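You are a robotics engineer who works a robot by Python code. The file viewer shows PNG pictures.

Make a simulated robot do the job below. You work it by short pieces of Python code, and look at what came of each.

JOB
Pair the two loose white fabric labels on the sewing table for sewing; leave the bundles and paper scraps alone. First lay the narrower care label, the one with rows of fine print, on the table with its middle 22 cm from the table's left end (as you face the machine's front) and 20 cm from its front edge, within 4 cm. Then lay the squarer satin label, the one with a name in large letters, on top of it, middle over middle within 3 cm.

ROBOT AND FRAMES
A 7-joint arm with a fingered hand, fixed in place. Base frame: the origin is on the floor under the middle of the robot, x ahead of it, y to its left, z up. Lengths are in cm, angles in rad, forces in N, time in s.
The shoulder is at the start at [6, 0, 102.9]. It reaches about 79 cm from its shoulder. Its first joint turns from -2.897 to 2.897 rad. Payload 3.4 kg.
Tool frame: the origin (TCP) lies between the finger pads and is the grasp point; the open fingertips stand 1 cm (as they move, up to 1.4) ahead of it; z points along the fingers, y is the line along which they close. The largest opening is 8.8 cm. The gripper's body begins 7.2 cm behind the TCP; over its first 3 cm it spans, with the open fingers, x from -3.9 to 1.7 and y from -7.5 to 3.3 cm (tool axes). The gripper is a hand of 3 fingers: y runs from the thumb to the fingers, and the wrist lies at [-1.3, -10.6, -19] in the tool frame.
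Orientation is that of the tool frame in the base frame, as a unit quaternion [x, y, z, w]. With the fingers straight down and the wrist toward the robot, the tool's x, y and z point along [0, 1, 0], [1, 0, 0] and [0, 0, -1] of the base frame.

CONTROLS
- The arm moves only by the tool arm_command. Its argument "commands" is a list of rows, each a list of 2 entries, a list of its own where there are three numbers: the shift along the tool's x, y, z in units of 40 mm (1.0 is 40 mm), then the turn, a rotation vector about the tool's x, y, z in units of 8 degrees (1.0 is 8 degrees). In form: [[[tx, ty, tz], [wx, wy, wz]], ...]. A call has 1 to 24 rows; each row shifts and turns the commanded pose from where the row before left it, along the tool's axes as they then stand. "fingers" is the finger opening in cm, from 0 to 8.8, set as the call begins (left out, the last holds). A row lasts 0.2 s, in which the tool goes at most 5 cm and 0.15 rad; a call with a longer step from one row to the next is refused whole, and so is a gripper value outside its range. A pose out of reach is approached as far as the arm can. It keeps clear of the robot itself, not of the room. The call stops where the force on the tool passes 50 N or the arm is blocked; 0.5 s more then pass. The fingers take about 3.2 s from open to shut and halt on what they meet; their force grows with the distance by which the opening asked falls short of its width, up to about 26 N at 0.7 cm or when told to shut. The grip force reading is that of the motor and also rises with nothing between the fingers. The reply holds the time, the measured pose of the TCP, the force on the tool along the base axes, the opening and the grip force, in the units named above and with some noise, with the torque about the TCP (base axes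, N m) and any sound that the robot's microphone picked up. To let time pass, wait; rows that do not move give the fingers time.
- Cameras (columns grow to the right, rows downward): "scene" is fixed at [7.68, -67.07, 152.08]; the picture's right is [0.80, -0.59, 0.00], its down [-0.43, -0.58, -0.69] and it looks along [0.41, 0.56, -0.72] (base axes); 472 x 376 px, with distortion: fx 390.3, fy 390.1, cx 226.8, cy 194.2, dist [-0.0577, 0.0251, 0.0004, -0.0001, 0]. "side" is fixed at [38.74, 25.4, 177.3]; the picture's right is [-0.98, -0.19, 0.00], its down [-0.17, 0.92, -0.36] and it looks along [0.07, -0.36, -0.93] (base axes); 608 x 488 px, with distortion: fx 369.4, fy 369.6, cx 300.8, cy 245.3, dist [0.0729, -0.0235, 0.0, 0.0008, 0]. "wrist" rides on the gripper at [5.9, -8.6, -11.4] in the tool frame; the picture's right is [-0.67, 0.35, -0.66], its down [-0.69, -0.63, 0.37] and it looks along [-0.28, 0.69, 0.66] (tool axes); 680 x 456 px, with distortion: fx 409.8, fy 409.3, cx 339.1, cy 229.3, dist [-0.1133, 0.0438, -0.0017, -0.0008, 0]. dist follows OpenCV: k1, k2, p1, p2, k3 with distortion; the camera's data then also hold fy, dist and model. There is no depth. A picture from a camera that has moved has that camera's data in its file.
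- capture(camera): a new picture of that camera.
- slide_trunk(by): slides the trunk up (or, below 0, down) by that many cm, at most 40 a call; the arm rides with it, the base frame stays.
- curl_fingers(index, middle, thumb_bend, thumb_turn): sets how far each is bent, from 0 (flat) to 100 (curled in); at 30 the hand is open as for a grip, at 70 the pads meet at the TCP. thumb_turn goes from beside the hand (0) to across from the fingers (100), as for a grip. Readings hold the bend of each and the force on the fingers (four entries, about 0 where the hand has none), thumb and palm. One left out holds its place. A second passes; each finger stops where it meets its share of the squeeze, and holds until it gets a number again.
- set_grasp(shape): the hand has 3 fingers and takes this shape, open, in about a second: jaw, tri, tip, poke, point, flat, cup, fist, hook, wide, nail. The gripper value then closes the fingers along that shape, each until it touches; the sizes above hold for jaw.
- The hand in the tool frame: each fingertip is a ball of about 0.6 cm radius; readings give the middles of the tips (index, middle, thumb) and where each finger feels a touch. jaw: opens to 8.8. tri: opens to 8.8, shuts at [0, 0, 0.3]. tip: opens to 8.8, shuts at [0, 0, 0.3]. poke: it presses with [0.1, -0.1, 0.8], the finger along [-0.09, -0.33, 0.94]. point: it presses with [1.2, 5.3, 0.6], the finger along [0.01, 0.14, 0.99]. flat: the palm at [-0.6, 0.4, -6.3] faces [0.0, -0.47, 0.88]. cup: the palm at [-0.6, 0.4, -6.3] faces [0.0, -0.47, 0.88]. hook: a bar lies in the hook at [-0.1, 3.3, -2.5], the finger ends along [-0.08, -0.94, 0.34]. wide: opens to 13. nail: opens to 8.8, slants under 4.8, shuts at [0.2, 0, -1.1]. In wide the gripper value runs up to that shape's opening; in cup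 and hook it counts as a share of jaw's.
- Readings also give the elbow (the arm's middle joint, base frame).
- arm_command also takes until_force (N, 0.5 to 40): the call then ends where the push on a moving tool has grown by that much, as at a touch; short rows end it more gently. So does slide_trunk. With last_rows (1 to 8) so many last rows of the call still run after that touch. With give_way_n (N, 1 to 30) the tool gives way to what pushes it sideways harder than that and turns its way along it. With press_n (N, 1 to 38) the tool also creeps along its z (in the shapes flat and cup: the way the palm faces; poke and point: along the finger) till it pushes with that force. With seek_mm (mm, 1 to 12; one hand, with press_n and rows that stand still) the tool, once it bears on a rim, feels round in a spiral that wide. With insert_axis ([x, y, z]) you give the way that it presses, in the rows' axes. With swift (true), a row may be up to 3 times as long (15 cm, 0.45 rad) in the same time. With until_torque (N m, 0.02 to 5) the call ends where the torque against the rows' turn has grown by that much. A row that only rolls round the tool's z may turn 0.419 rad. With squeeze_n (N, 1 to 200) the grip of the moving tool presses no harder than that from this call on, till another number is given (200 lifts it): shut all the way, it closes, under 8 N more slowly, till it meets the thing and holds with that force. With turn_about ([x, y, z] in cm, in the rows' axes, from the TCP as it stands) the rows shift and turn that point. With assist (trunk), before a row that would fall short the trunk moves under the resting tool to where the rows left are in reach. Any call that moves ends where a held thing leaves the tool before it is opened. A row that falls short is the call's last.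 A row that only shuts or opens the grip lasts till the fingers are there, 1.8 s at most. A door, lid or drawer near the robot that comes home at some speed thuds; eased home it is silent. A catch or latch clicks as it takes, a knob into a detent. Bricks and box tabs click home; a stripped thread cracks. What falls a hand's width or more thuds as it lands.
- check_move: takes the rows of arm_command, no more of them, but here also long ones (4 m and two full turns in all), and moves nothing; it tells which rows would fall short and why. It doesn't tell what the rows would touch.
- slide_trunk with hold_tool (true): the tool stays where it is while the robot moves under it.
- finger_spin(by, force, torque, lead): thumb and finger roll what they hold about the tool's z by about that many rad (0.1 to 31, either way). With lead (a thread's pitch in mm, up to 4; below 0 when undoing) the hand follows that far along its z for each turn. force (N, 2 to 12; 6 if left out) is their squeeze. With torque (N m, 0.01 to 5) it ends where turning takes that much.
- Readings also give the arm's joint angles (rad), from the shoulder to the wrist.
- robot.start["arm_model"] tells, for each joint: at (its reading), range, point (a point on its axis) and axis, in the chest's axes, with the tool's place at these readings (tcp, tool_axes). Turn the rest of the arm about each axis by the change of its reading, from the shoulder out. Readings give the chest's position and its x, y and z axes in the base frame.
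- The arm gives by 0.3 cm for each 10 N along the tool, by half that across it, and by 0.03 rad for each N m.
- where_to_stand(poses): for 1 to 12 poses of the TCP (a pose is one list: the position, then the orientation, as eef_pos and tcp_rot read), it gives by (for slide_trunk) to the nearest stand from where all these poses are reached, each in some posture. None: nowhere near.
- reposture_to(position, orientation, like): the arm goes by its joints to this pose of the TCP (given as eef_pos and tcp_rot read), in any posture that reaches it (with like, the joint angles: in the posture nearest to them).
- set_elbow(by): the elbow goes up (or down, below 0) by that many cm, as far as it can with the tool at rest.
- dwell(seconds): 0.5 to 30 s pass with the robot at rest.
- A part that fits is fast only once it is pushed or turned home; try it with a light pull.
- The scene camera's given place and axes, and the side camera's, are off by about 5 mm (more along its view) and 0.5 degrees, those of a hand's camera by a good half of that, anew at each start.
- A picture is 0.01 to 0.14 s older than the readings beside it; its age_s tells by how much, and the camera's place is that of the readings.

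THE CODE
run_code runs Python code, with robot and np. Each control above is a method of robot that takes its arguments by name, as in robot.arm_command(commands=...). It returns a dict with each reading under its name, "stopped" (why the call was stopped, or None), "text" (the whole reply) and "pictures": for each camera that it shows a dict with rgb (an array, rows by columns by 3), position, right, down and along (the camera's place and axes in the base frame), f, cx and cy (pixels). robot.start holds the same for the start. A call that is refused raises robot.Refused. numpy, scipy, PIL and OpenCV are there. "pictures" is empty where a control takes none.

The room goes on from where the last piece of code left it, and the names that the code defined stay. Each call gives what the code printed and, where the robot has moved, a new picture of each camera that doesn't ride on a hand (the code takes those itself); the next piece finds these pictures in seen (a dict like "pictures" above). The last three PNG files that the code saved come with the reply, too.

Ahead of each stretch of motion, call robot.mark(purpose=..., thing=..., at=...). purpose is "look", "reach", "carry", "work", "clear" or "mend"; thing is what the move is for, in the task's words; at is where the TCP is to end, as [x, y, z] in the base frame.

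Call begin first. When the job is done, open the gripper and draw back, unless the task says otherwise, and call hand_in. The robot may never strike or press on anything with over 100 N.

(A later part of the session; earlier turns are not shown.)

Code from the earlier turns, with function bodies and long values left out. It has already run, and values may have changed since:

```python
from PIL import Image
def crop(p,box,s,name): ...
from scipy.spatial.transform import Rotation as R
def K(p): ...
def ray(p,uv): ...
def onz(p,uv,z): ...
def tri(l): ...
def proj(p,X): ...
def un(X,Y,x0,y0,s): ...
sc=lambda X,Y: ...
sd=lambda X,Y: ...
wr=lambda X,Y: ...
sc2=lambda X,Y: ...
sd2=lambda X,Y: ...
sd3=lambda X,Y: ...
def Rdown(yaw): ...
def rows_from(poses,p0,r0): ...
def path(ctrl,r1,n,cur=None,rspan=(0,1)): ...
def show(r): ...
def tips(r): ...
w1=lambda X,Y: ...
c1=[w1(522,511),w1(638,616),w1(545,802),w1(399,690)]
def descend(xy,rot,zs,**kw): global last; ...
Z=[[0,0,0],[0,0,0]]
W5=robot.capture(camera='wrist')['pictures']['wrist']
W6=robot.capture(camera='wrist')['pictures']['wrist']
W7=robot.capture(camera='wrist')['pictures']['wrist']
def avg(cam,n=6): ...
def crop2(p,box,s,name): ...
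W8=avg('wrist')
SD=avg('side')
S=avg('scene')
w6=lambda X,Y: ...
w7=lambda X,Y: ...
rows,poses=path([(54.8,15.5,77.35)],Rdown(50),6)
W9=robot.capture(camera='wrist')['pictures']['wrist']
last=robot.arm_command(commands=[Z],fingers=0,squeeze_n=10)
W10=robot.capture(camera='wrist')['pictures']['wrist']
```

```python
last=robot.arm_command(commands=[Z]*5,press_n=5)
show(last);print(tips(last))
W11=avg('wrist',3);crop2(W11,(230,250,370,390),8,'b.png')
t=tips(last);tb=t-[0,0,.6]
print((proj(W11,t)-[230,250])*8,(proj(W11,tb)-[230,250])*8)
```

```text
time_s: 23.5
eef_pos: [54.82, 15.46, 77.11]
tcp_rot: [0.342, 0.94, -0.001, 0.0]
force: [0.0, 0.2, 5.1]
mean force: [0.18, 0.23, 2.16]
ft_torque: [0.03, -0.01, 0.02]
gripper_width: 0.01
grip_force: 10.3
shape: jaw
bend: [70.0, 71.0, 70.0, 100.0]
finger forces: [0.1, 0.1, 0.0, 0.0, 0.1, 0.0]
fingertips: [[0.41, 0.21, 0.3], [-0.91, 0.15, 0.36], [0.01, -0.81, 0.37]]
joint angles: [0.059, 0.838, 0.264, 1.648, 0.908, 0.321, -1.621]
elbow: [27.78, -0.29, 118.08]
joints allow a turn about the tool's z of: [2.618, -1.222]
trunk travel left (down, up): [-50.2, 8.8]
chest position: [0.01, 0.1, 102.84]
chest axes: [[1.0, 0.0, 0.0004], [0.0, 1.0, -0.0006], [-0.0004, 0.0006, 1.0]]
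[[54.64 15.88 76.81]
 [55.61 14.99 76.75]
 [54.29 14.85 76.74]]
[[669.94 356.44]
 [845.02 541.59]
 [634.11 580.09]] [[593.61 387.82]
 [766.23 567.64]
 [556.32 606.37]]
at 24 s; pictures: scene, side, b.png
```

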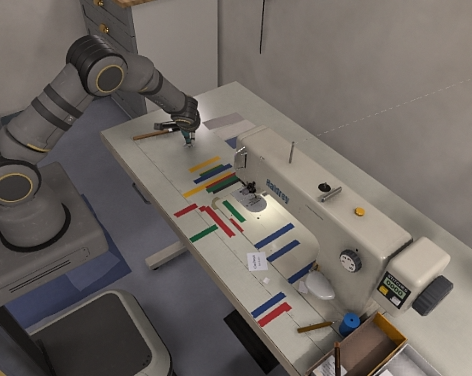

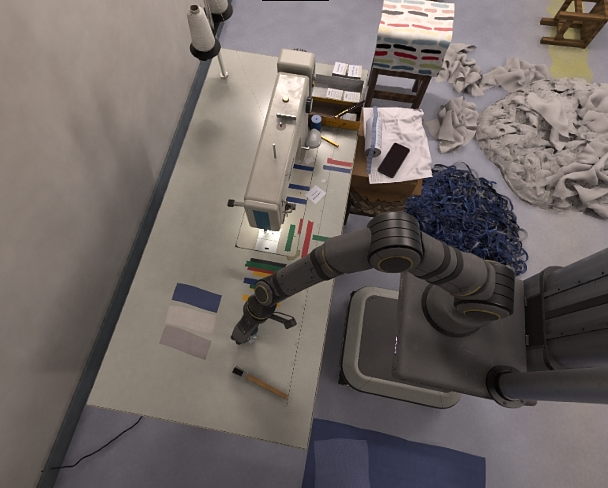

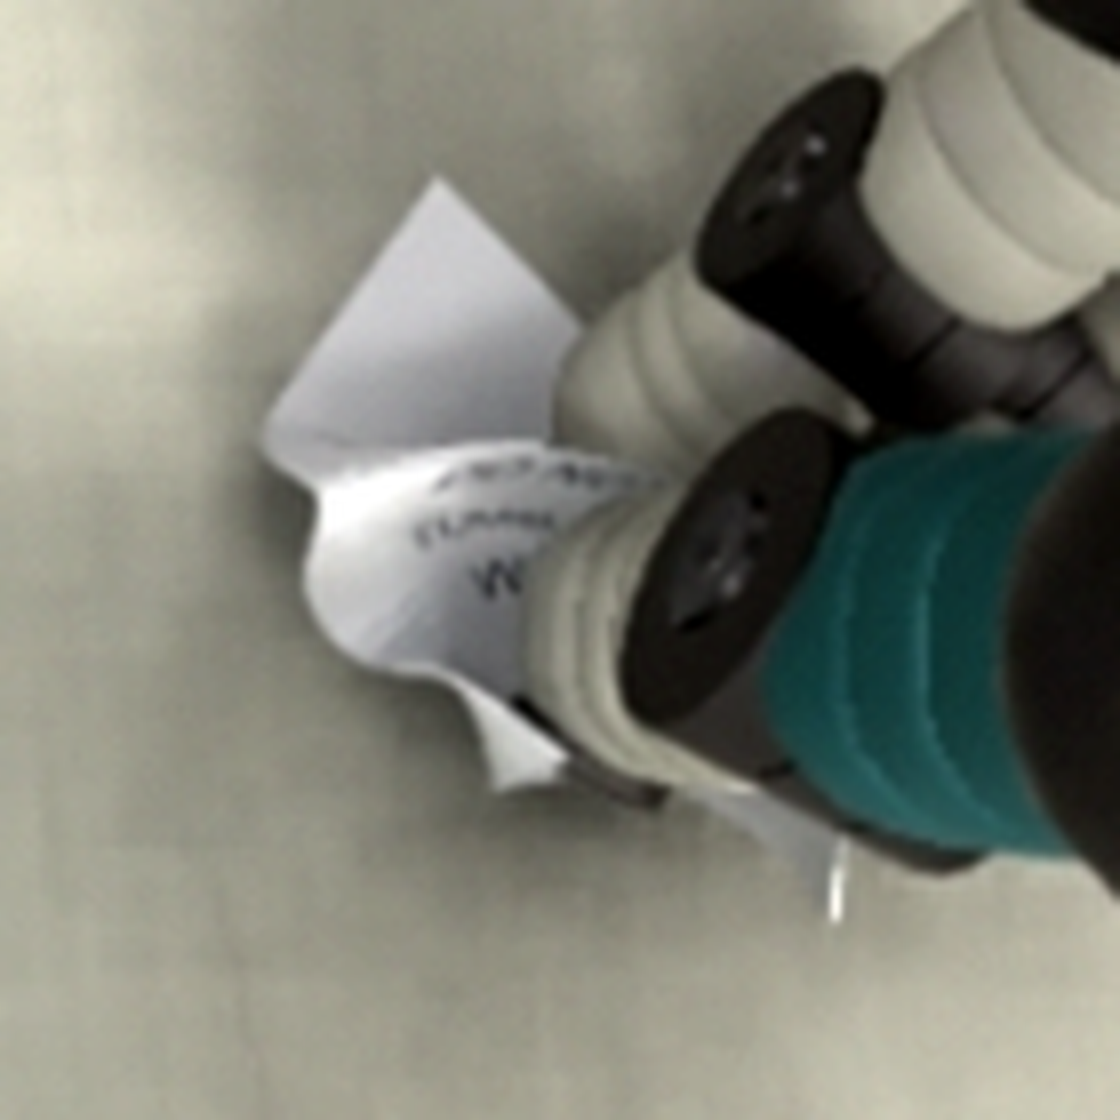

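```python
last=robot.arm_command(commands=[Z]*2,press_n=5,fingers=3.0)
show(last);print(tips(last))
W12=avg('wrist',3);crop(W12,(170,170,470,430),4,'b.png')
```

```text
time_s: 25.1
eef_pos: [54.83, 15.5, 76.89]
tcp_rot: [0.342, 0.94, 0.0, -0.001]
force: [0.5, 0.5, 1.1]
mean force: [0.45, 0.27, 2.89]
ft_torque: [0.02, -0.03, 0.02]
gripper_width: 2.63
grip_force: 5.4
shape: jaw
bend: [60.0, 60.0, 62.0, 100.0]
finger forces: [1.5, 0.0, 0.0, 0.1, 0.0, 0.0]
fingertips: [[0.52, 1.8, 0.29], [-0.89, 1.78, 0.22], [0.06, -0.92, 0.01]]
touch: [[0.87, 1.8, 0.92], -, -]
joint angles: [0.063, 0.841, 0.267, 1.648, 0.909, 0.318, -1.627]
elbow: [27.81, -0.78, 117.67]
joints allow a turn about the tool's z of: [2.618, -1.222]
trunk travel left (down, up): [-50.2, 8.8]
chest position: [0.04, 0.11, 102.83]
chest axes: [[1.0, 0.0, 0.0001], [0.0, 1.0, -0.0006], [-0.0001, 0.0006, 1.0]]
[[55.59 17.21 76.6 ]
 [56.66 16.29 76.67]
 [54.19 14.83 76.88]]
at 26 s; pictures: scene, side, b.png
```

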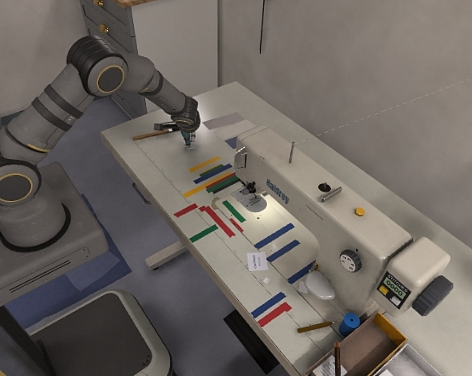

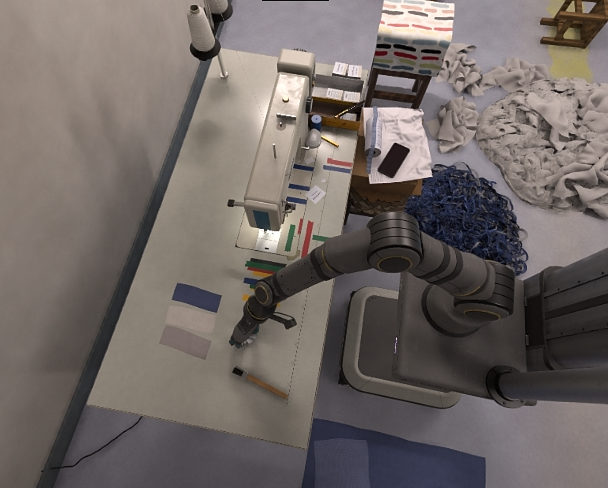

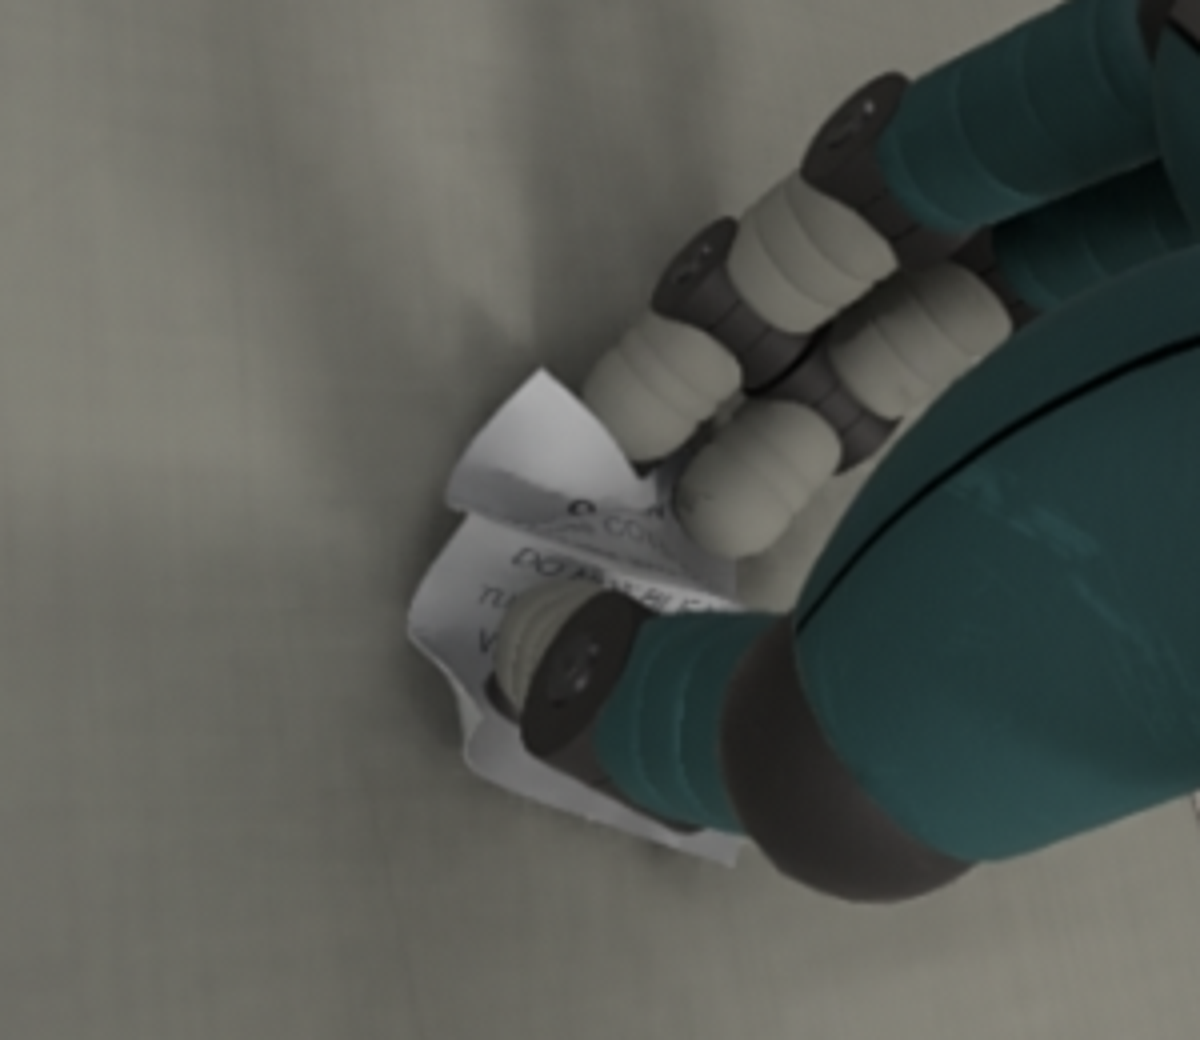

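```python
last=robot.arm_command(commands=[Z]*3,press_n=3,fingers=4.0)
show(last);print(tips(last))
W13=avg('wrist',3);crop(W13,(170,170,470,430),4,'b.png')
```

```text
time_s: 27.4
eef_pos: [54.84, 15.5, 76.94]
tcp_rot: [0.342, 0.94, -0.001, 0.001]
force: [-0.2, -0.2, 0.9]
mean force: [0.09, -0.24, 3.29]
ft_torque: [-0.01, -0.06, -0.01]
gripper_width: 3.08
grip_force: 4.0
shape: jaw
bend: [60.0, 54.0, 60.0, 100.0]
finger forces: [0.1, 0.0, 0.1, 0.0, 0.1, 0.1]
fingertips: [[0.52, 1.8, 0.29], [-0.86, 2.41, 0.35], [0.11, -1.53, 0.11]]
joint angles: [0.063, 0.841, 0.267, 1.648, 0.911, 0.318, -1.627]
elbow: [27.81, -0.78, 117.67]
joints allow a turn about the tool's z of: [2.618, -1.222]
trunk travel left (down, up): [-50.2, 8.8]
chest position: [0.03, 0.11, 102.83]
chest axes: [[1.0, 0.0, 0.0001], [0.0, 1.0, -0.0006], [-0.0001, 0.0006, 1.0]]
[[55.6  17.21 76.65]
 [57.05 16.79 76.59]
 [53.77 14.4  76.83]]
at 28 s; pictures: scene, side, b.png
```

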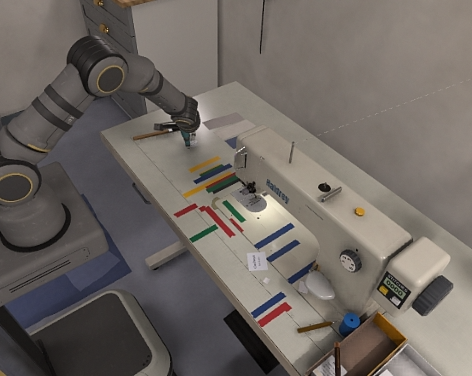

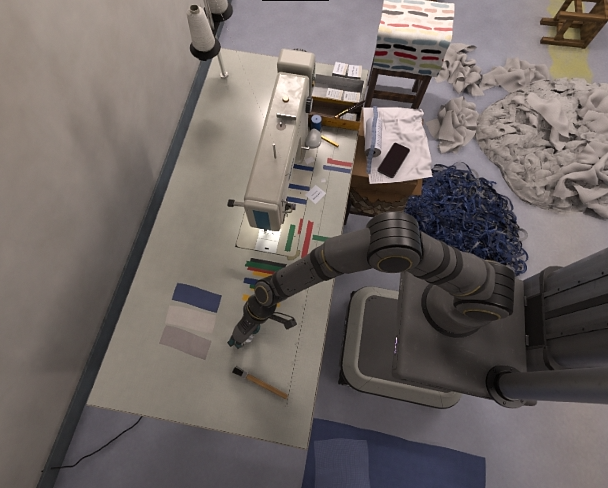

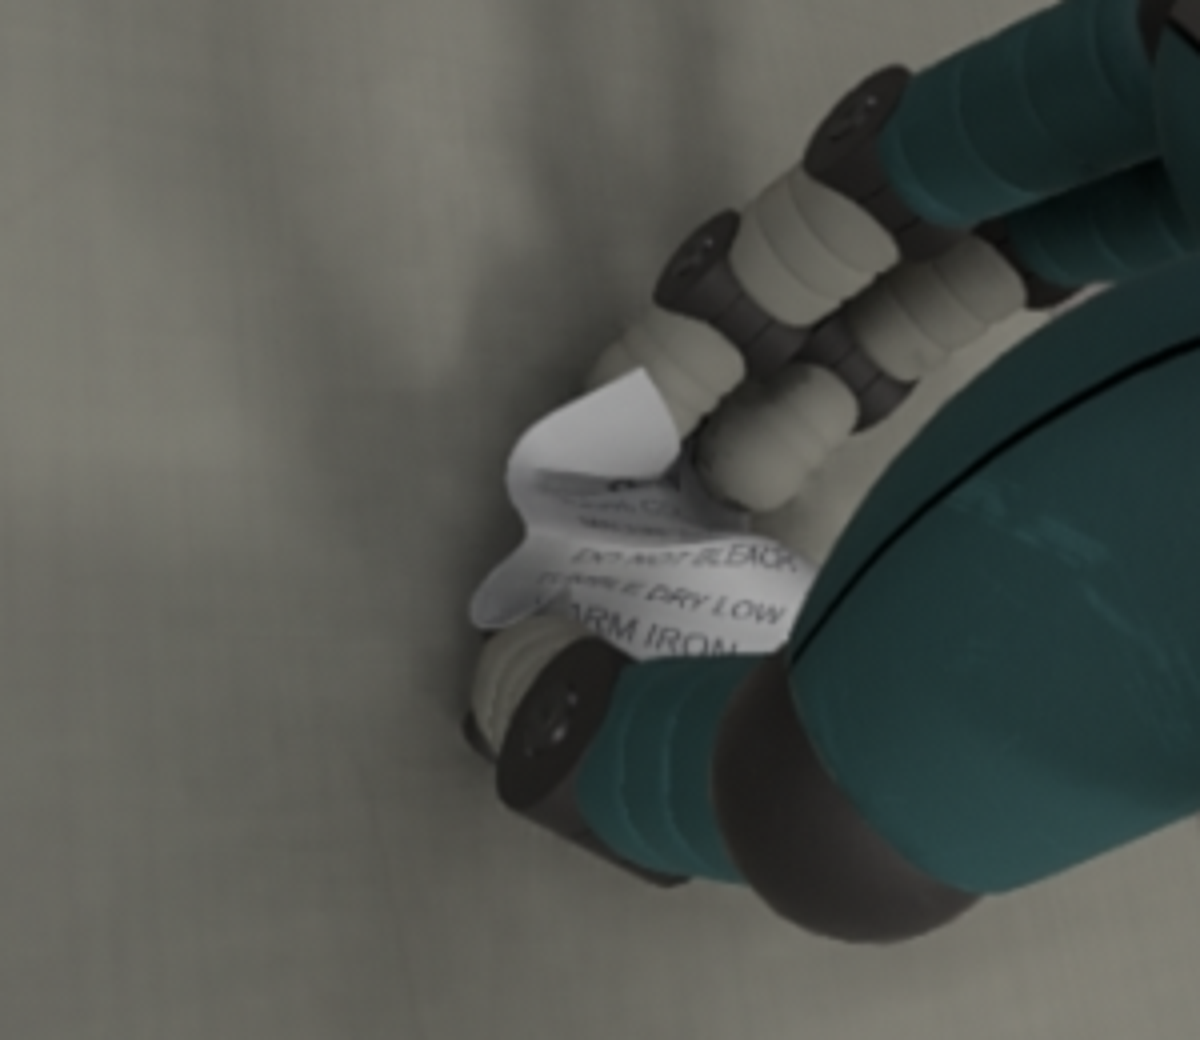

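```python
robot.mark(purpose='mend',thing='care label',at=[55.0,15.5,80.5])
rows,poses=path([(54.85,15.5,79),(55.5,15.0,80.8)],Rdown(50),6)
last=robot.arm_command(commands=rows)
show(last);print(tips(last))
W14=avg('wrist',4);crop(W14,(130,190,430,456),4,'c.png')
SD=avg('side');crop2(SD,(220,305,280,360),16,'b.png')
S=avg('scene');crop2(S,(168,125,210,165),22,'a.png')
```

```text
time_s: 29.3
eef_pos: [55.51, 14.95, 80.71]
tcp_rot: [0.342, 0.94, -0.001, 0.0]
force: [0.1, -0.2, 0.8]
ft_torque: [0.01, -0.03, 0.0]
gripper_width: 4.02
grip_force: 0.0
shape: jaw
bend: [52.0, 53.0, 50.0, 100.0]
finger forces: [0.0, 0.1, 0.0, 0.1, 0.1, 0.0]
fingertips: [[0.45, 2.66, 0.25], [-0.9, 2.57, 0.33], [-0.03, -2.71, 0.14]]
joint angles: [0.009, 0.749, 0.187, 1.635, 0.846, 0.415, -1.501]
elbow: [26.21, 0.35, 119.34]
joints allow a turn about the tool's z of: [2.618, -1.222]
trunk travel left (down, up): [-50.2, 8.8]
chest position: [0.04, 0.11, 102.83]
chest axes: [[1.0, 0.0, 0.0], [0.0, 1.0, -0.0007], [0.0, 0.0007, 1.0]]
[[56.87 17.28 80.45]
 [57.85 16.34 80.38]
 [53.79 12.85 80.58]]
at 29 s; pictures: scene, side, c.png, b.png, a.png
```

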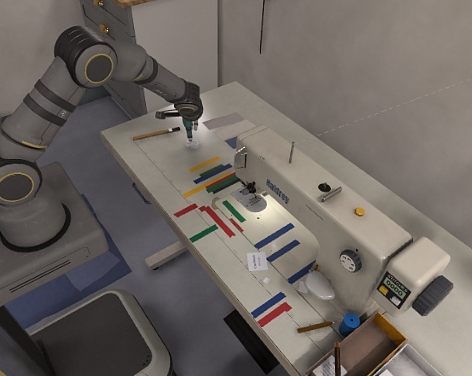

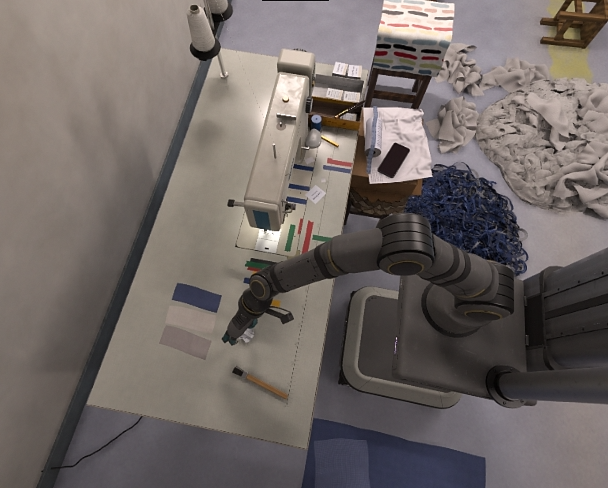

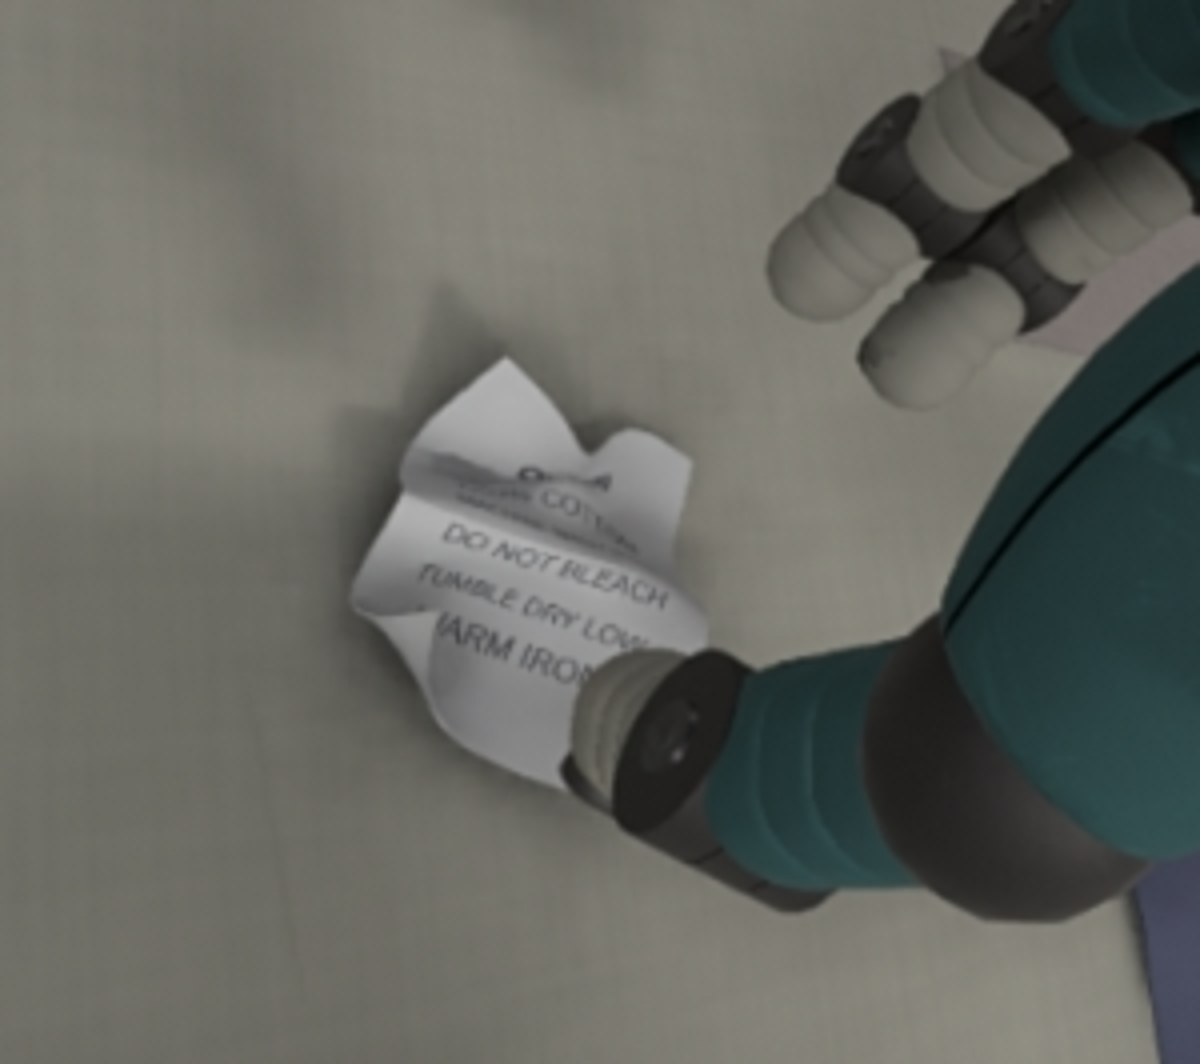

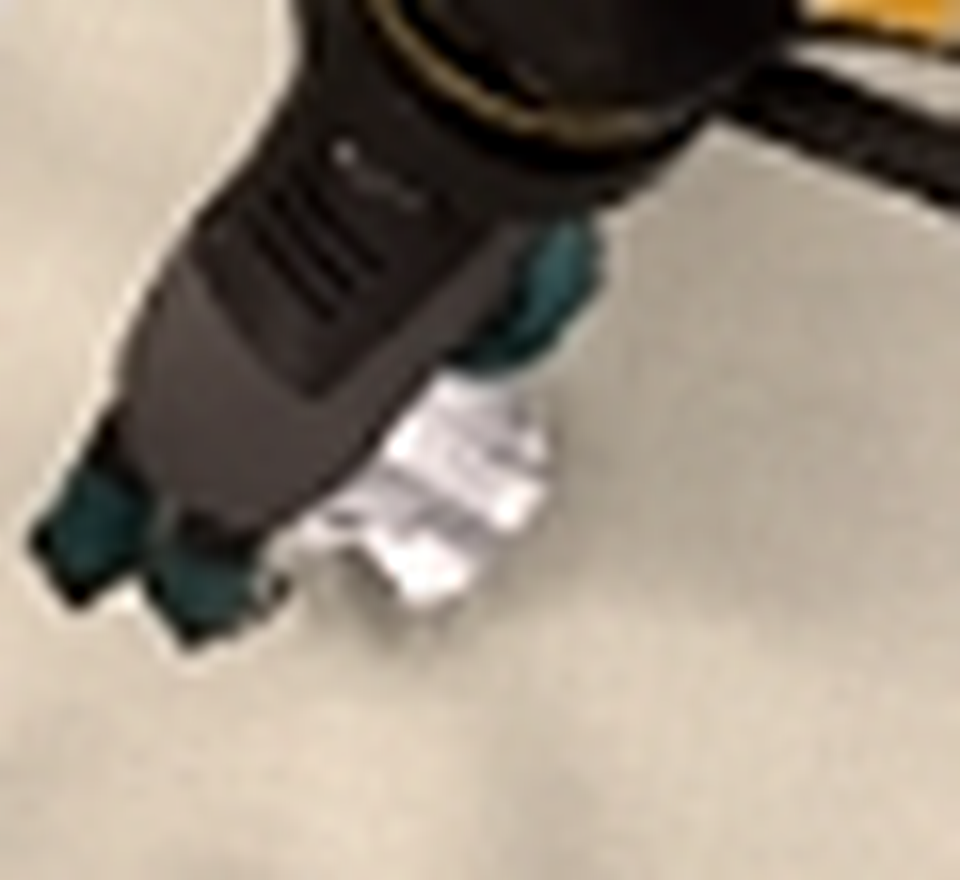

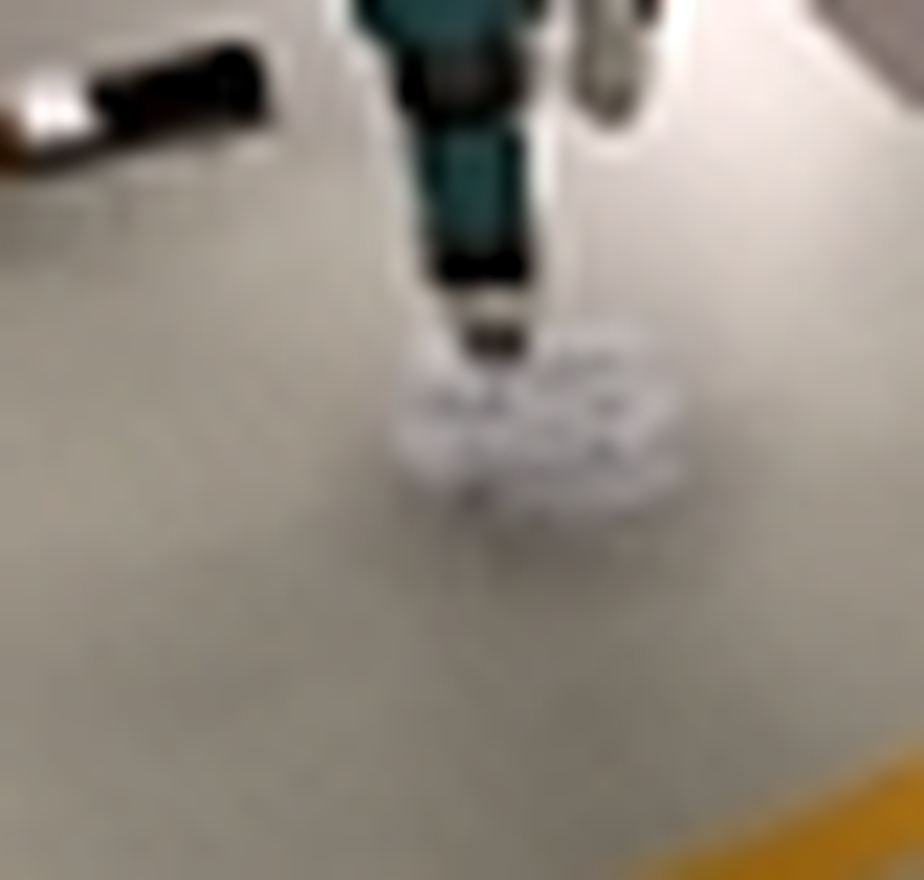

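```python
ZT=76.05
sh=onz(*w7(280,380),ZT);Ld=sh-np.array([52.36,16.46,77.39]);Ld/=-Ld[2];print('light',Ld)
w14=lambda X,Y:(W14,un(X,Y,130,190,4))
def byshadow(a,b):
    s=onz(*b,ZT);o,d=ray(*a)
    x=np.linalg.lstsq(np.c_[d,Ld],s-o,rcond=None);return o+d*x[0][0],np.sqrt(x[1])
print('FL corner',byshadow(w14(507,357),w14(440,278)))
print('ridge left',byshadow(w14(403,493),w14(335,402)))
sdd=lambda X,Y:(SD,un(X,Y,220,305,16))
for n,a,b in [('FLc',(507,357),(420,612)),('ridgeL',(403,493),(510,530)),('notch',(590,455),(360,535)),('left',(351,600),(555,470))]:
    print(n,tri([w14(*a),sdd(*b)]))
print('brush check',onz(W5,un(568,318,0,0,2),76.3),onz(W5,un(783,362,0,0,2),76.2),onz(*sd2(541,520),76.2),onz(W5,un(913,772,0,0,2),76.2),onz(*sd2(587,332),76.2))
for n,a in [('FRc',(693,462)),('ridgeR',(700,610)),('ridgeM',(560,535)),('nearM',(565,790)),('nearL',(440,725)),('curl',(437,610)),('left',(351,600)),('notch',(590,455)),('I',(525,660))]:
    print(n,[onz(*w14(*a),z) for z in (76.2,76.7,77.2,77.7)])
crop2(W14,(200,260,330,400),8,'c.png')
```

```text
light [-0.18  1.03 -1.  ]
FL corner (array([55.  , 17.11, 77.11]), array([0.14]))
ridge left (array([53.59, 15.61, 77.14]), array([0.11]))
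FLc (array([54.93, 16.96, 77.35]), [0.12, 0.12])
ridgeL (array([53.78, 15.47, 77.08]), [0.21, 0.21])
notch (array([56.27, 15.96, 76.8 ]), [0.18, 0.18])
left (array([53.29, 14.42, 76.79]), [0.26, 0.26])
brush check [56.29 22.97 76.3 ] [64.4  22.96 76.2 ] [64.59 22.76 76.2 ] [64.86 10.65 76.2 ] [64.99 10.48 76.2 ]
FRc [array([58.07, 16.16, 76.2 ]), array([57.68, 16.04, 76.7 ]), array([57.28, 15.92, 77.2 ]), array([56.89, 15.8 , 77.7 ])]
ridgeR [array([57.86, 14.36, 76.2 ]), array([57.48, 14.29, 76.7 ]), array([57.09, 14.23, 77.2 ]), array([56.7 , 14.16, 77.7 ])]
ridgeM [array([56.02, 15.31, 76.2 ]), array([55.69, 15.22, 76.7 ]), array([55.36, 15.13, 77.2 ]), array([55.03, 15.03, 77.7 ])]
nearM [array([55.71, 12.54, 76.2 ]), array([55.39, 12.53, 76.7 ]), array([55.07, 12.53, 77.2 ]), array([54.75, 12.52, 77.7 ])]
nearL [array([54.29, 13.37, 76.2 ]), array([54.01, 13.33, 76.7 ]), array([53.74, 13.3 , 77.2 ]), array([53.46, 13.27, 77.7 ])]
curl [array([54.38, 14.55, 76.2 ]), array([54.1 , 14.48, 76.7 ]), array([53.82, 14.41, 77.2 ]), array([53.54, 14.34, 77.7 ])]
left [array([53.4, 14.7, 76.2]), array([53.15, 14.63, 76.7 ]), array([52.91, 14.55, 77.2 ]), array([52.66, 14.48, 77.7 ])]
notch [array([56.56, 16.25, 76.2 ]), array([56.22, 16.13, 76.7 ]), array([55.87, 16.  , 77.2 ]), array([55.52, 15.88, 77.7 ])]
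I [array([55.39, 13.95, 76.2 ]), array([55.08, 13.9 , 76.7 ]), array([54.77, 13.85, 77.2 ]), array([54.46, 13.8 , 77.7 ])]
at 29 s; pictures: c.png
```

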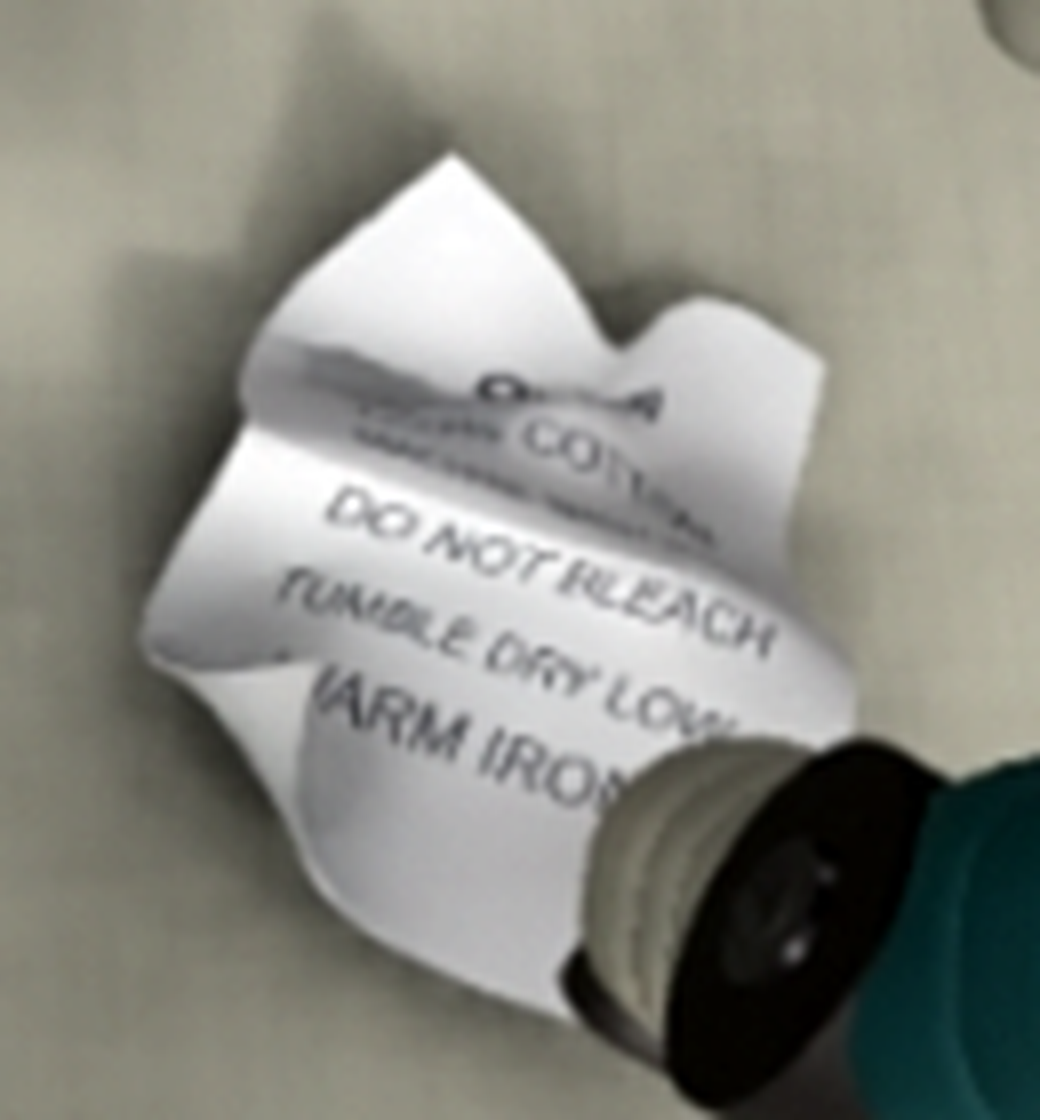

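```python
robot.mark(purpose='mend',thing='care label',at=[54.95,14.85,77.05])
RT=Rdown(45)*R.from_euler('x',3,degrees=True)
rows,poses=path([(54.95,14.85,80),(54.95,14.85,78.9)],RT,8)
last=robot.arm_command(commands=rows,fingers=0,squeeze_n=8)
print(last['eef_pos'],last['gripper_width'],tips(last))
W15=avg('wrist',2);crop(W15,(170,170,470,430),4,'a.png')
descend((54.95,14.85),RT,[78.6,78.25,77.9,77.6,77.4,77.25,77.13,77.02,76.92,76.82],until_force=2.5)
show(last);print(tips(last))
W16=avg('wrist',3);crop(W16,(170,170,470,430),4,'b.png')
```

```text
[54.92, 14.7, 78.96] 0.0 [[54.65 15.08 78.74]
 [55.68 14.18 78.67]
 [54.27 14.14 78.68]]
time_s: 34.2
eef_pos: [54.89, 14.94, 76.83]
tcp_rot: [0.382, 0.924, -0.026, -0.009]
force: [-0.1, -1.2, 2.7]
ft_torque: [-0.01, 0.0, 0.0]
gripper_width: 0.0
grip_force: 8.1
shape: jaw
bend: [71.0, 72.0, 70.0, 100.0]
finger forces: [0.1, 0.0, 0.0, 0.0, 0.0, 0.1]
fingertips: [[0.59, -0.22, 0.21], [-0.86, -0.07, 0.38], [-0.21, -0.56, 0.16]]
joint angles: [-0.038, 0.819, 0.162, 1.641, 0.852, 0.311, -1.436]
elbow: [27.47, 1.47, 118.35]
joints allow a turn about the tool's z of: [2.443, -1.222]
trunk travel left (down, up): [-50.2, 8.8]
chest position: [0.03, 0.1, 102.83]
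chest axes: [[1.0, 0.0, 0.0001], [0.0, 1.0, -0.0006], [-0.0001, 0.0006, 1.0]]
stopped in row 10: the force on the tool changed by as much as was asked; the commanded pose now lies on the row's line, as far along as the tool got
[[54.31 15.19 76.63]
 [55.44 14.27 76.46]
 [54.64 14.39 76.7 ]]
at 34 s; pictures: scene, side, a.png, b.png
```

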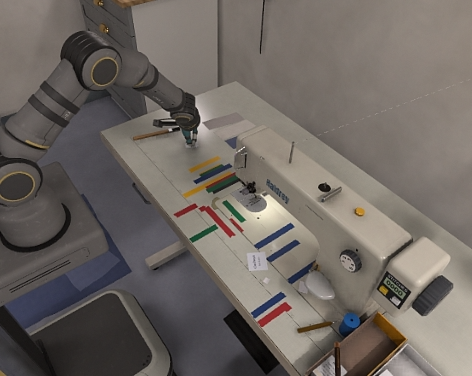

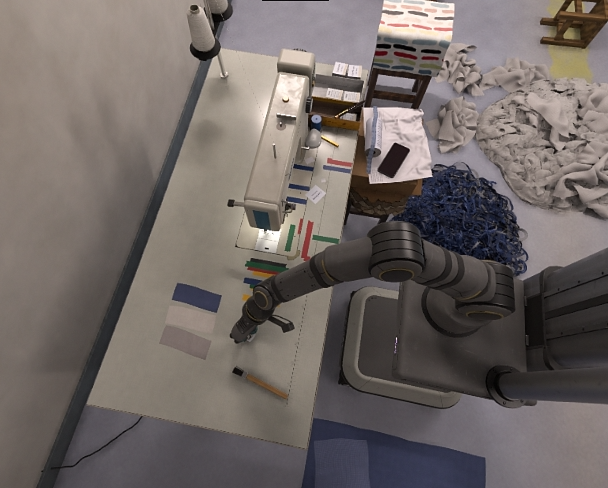

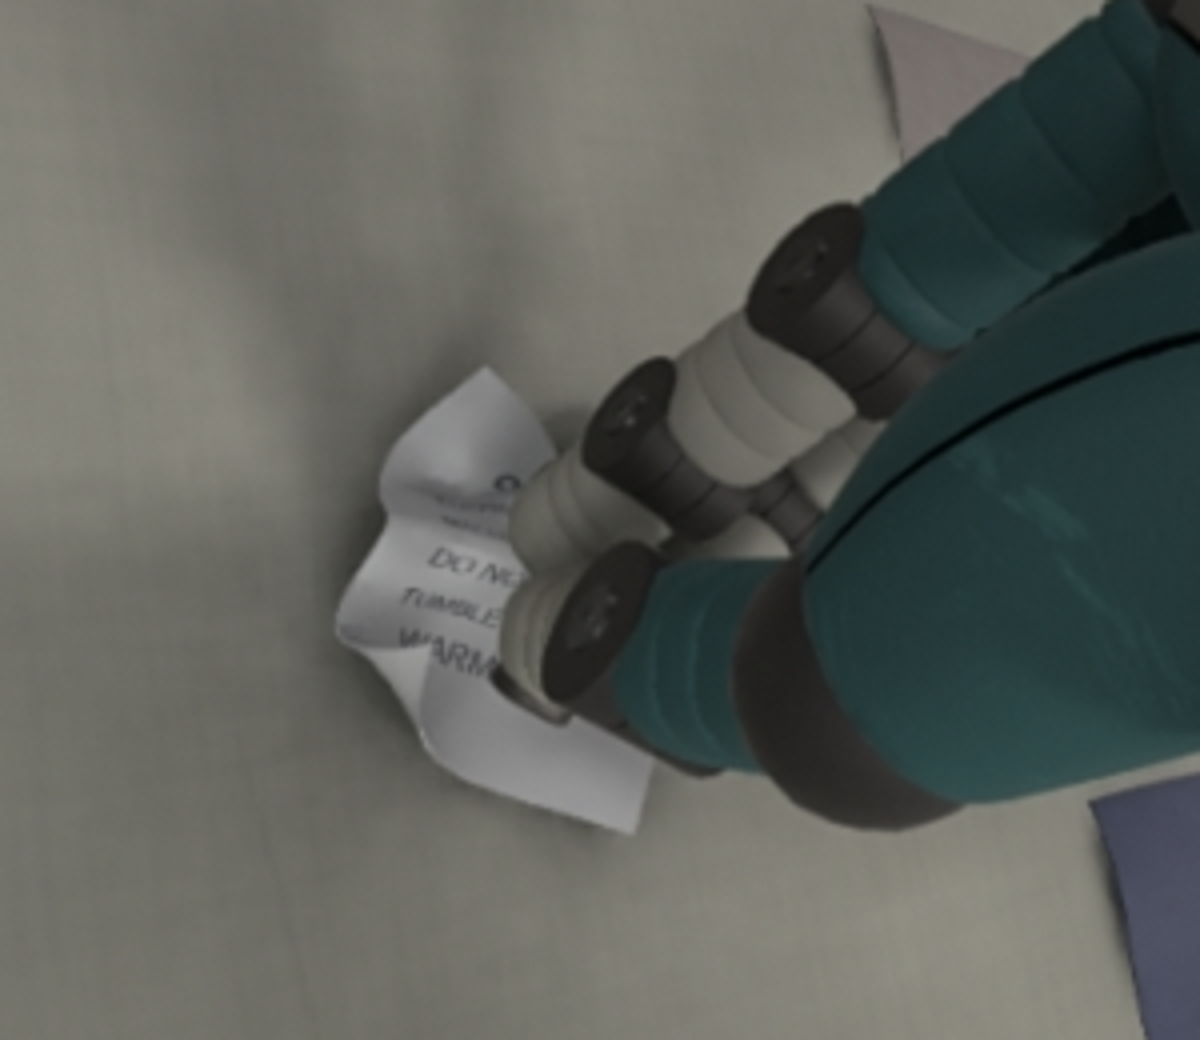

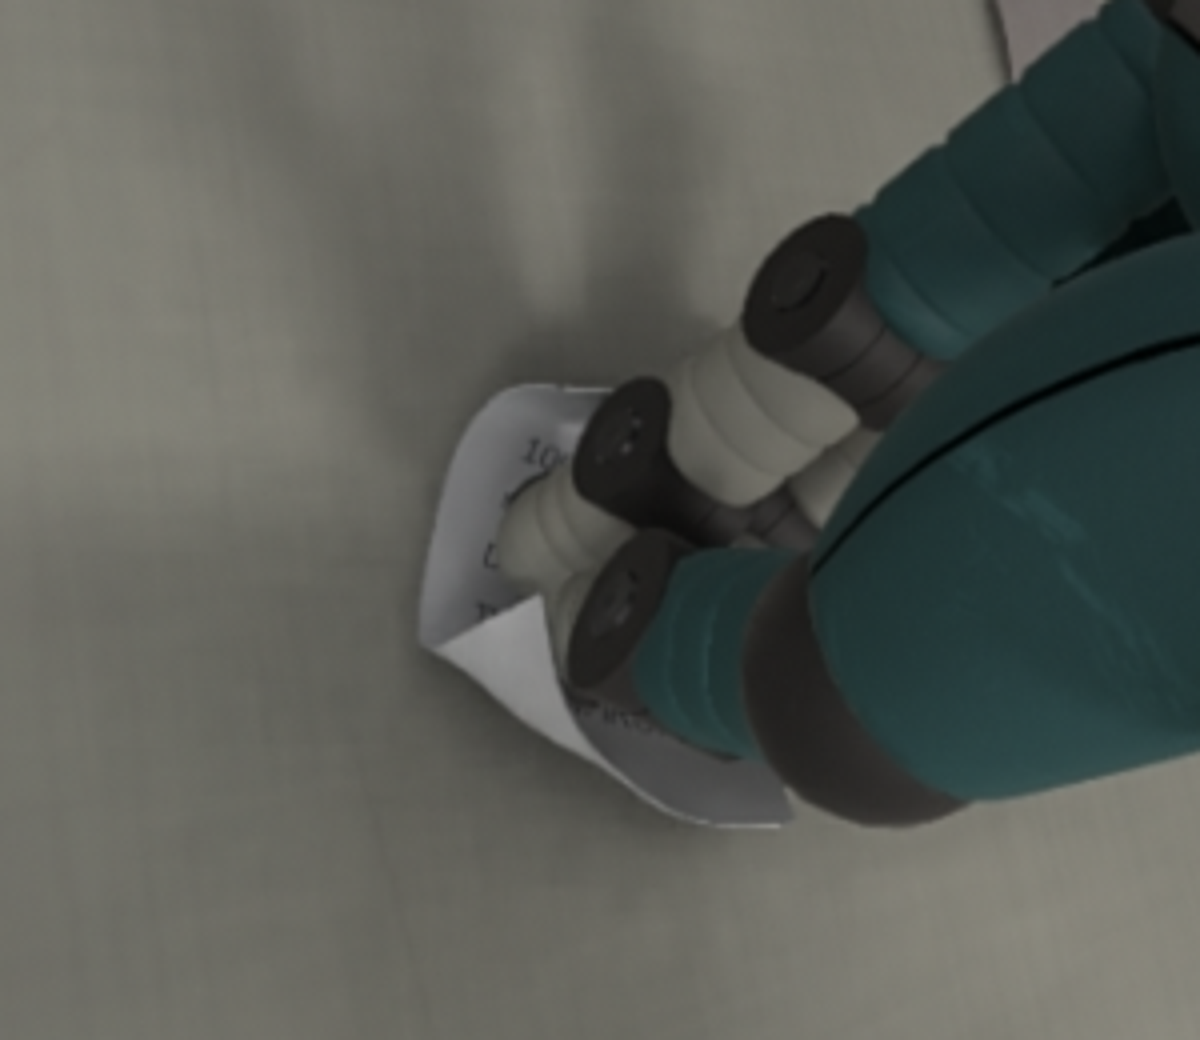

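```python
last=robot.curl_fingers(thumb_bend=52)
show(last);print(tips(last))
W17=avg('wrist',3);crop(W17,(170,170,470,430),4,'b.png')
```

```text
time_s: 35.4
eef_pos: [54.9, 14.92, 76.81]
tcp_rot: [0.382, 0.924, -0.026, -0.009]
force: [1.0, -0.4, 0.3]
mean force: [0.22, 0.23, 1.43]
ft_torque: [-0.01, 0.02, -0.02]
gripper_width: 0.3
grip_force: 0.0
shape: fingers
bend: [74.0, 73.0, 60.0, 100.0]
finger forces: [0.0, 0.1, 0.0, 0.0, 0.0, 0.0]
fingertips: [[0.43, -0.87, -0.1], [-0.92, -0.26, 0.24], [-0.34, -2.49, 0.26]]
joint angles: [-0.038, 0.82, 0.164, 1.641, 0.85, 0.311, -1.436]
elbow: [27.47, 1.47, 118.35]
trunk travel left (down, up): [-50.2, 8.8]
chest position: [0.04, 0.11, 102.82]
chest axes: [[1.0, 0.0, 0.0], [0.0, 1.0, -0.0007], [0.0, 0.0007, 1.0]]
[[53.99 14.61 76.96]
 [55.36 14.08 76.59]
 [53.38 12.91 76.69]]
at 36 s; pictures: scene, side, b.png
```

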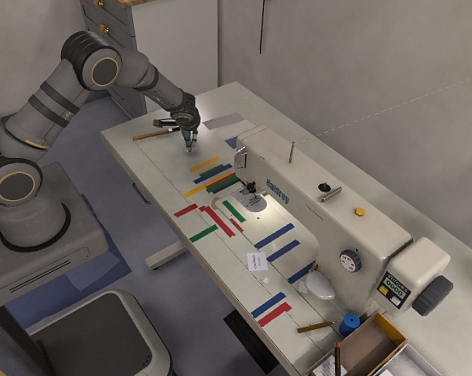

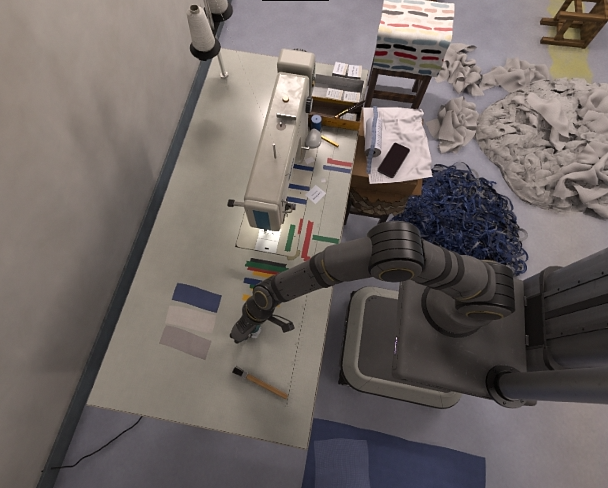

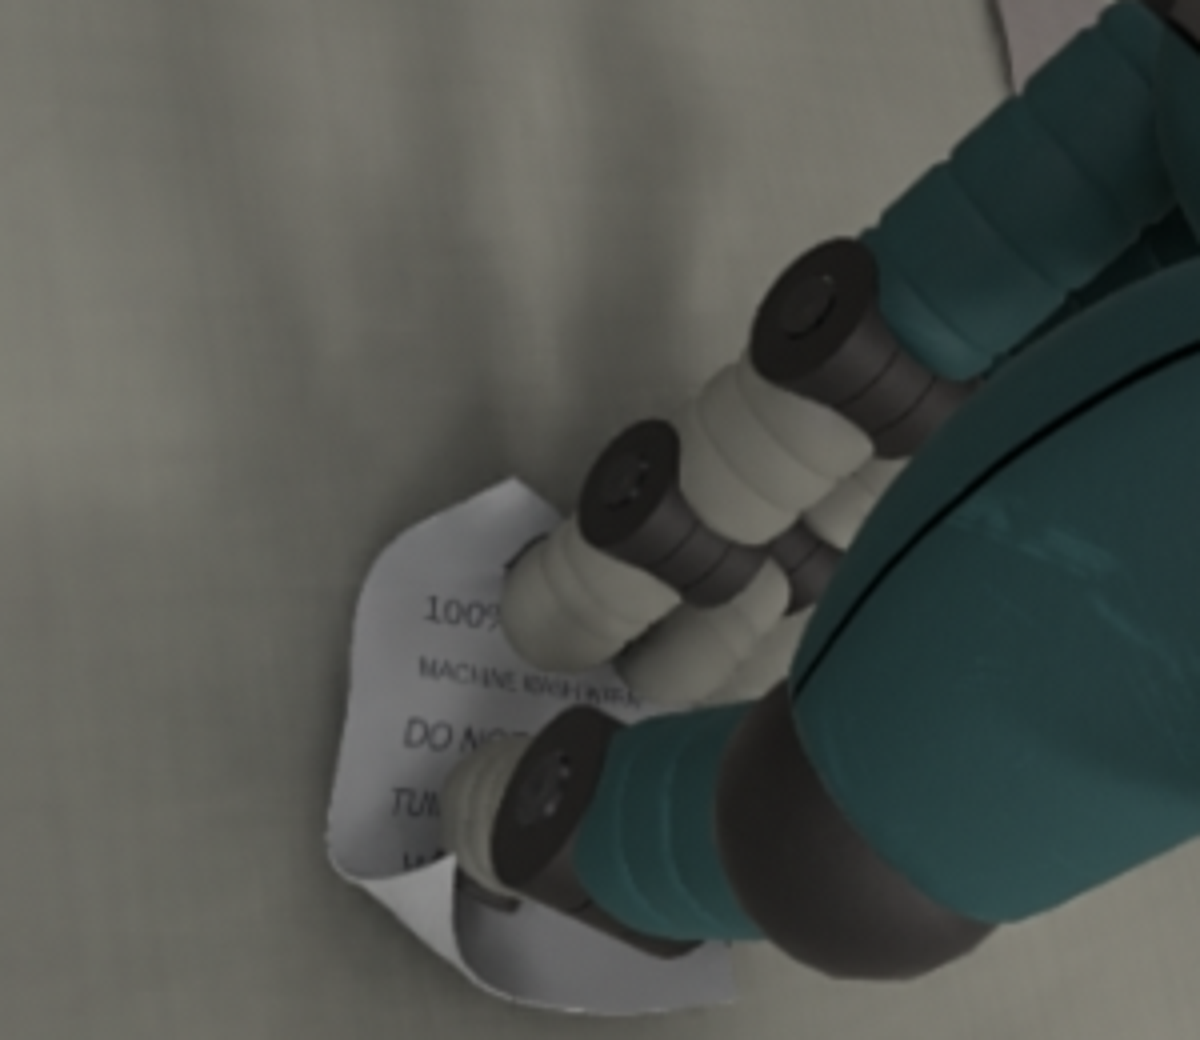

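```python
w17=lambda X,Y:(W17,un(X,Y,170,170,4))
# label-frame coordinates of print features from the flat picture
cc=np.mean([onz(*a,76.1) for a in c1],0)
feat={'1':(510,582),'M':(496,602),'D':(484,620),'T':(470,640),'Mend':(580,672)}
now={'1':(433,609),'M':(428,668),'D':(417,735),'T':(402,802),'Mend':(634,698)}
def fitpose(now,wf,z=76.15):
    A=np.array([onz(*w1(*feat[k]),76.1)[:2]-cc[:2] for k in now]);B=np.array([onz(*wf(*now[k]),z)[:2] for k in now])
    a=A-A.mean(0);b=B-B.mean(0);th=np.arctan2((a[:,0]*b[:,1]-a[:,1]*b[:,0]).sum(),(a*b).sum())
    Rm=np.array([[np.cos(th),-np.sin(th)],[np.sin(th),np.cos(th)]]);c=B.mean(0)-Rm@A.mean(0)
    return c,np.degrees(th)+4,[c+Rm@(onz(*q,76.1)[:2]-cc[:2]) for q in c1],np.abs(b-a@Rm.T).max()
print(fitpose(now,w17))
for n,a in [('curl',(453,853)),('left',(328,850)),('nearL',(500,997)),('NR',(735,1000)),('FL',(515,477))]:
    print(n,[onz(*w17(*a),z) for z in (76.2,76.7,77.2,77.7,78.2)])
S=avg('scene');crop2(S,(168,125,210,165),22,'a.png')
SD=avg('side');crop2(SD,(220,305,280,360),16,'b.png')
crop2(W17,(230,280,390,440),7,'c.png')
```

```text
(array([54.23, 13.6 ]), np.float64(73.97335904592586), [array([53.01, 16.61]), array([56.84, 15.56]), array([55.43, 10.58]), array([51.64, 11.64])], np.float64(0.16243196608495003))
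curl [array([53.07, 12.67, 76.2 ]), array([52.75, 12.71, 76.7 ]), array([52.44, 12.75, 77.2 ]), array([52.12, 12.78, 77.7 ]), array([51.8 , 12.82, 78.2 ])]
left [array([51.9 , 12.93, 76.2 ]), array([51.63, 12.96, 76.7 ]), array([51.36, 12.99, 77.2 ]), array([51.09, 13.02, 77.7 ]), array([50.82, 13.05, 78.2 ])]
nearL [array([53.29, 11.41, 76.2 ]), array([52.96, 11.5 , 76.7 ]), array([52.64, 11.59, 77.2 ]), array([52.31, 11.68, 77.7 ]), array([51.99, 11.77, 78.2 ])]
NR [array([55.85, 10.69, 76.2 ]), array([55.43, 10.81, 76.7 ]), array([55.  , 10.93, 77.2 ]), array([54.57, 11.05, 77.7 ]), array([54.14, 11.16, 78.2 ])]
FL [array([54.44, 15.88, 76.2 ]), array([54.07, 15.79, 76.7 ]), array([53.69, 15.7 , 77.2 ]), array([53.32, 15.61, 77.7 ]), array([52.95, 15.52, 78.2 ])]
at 36 s; pictures: a.png, b.png, c.png
```

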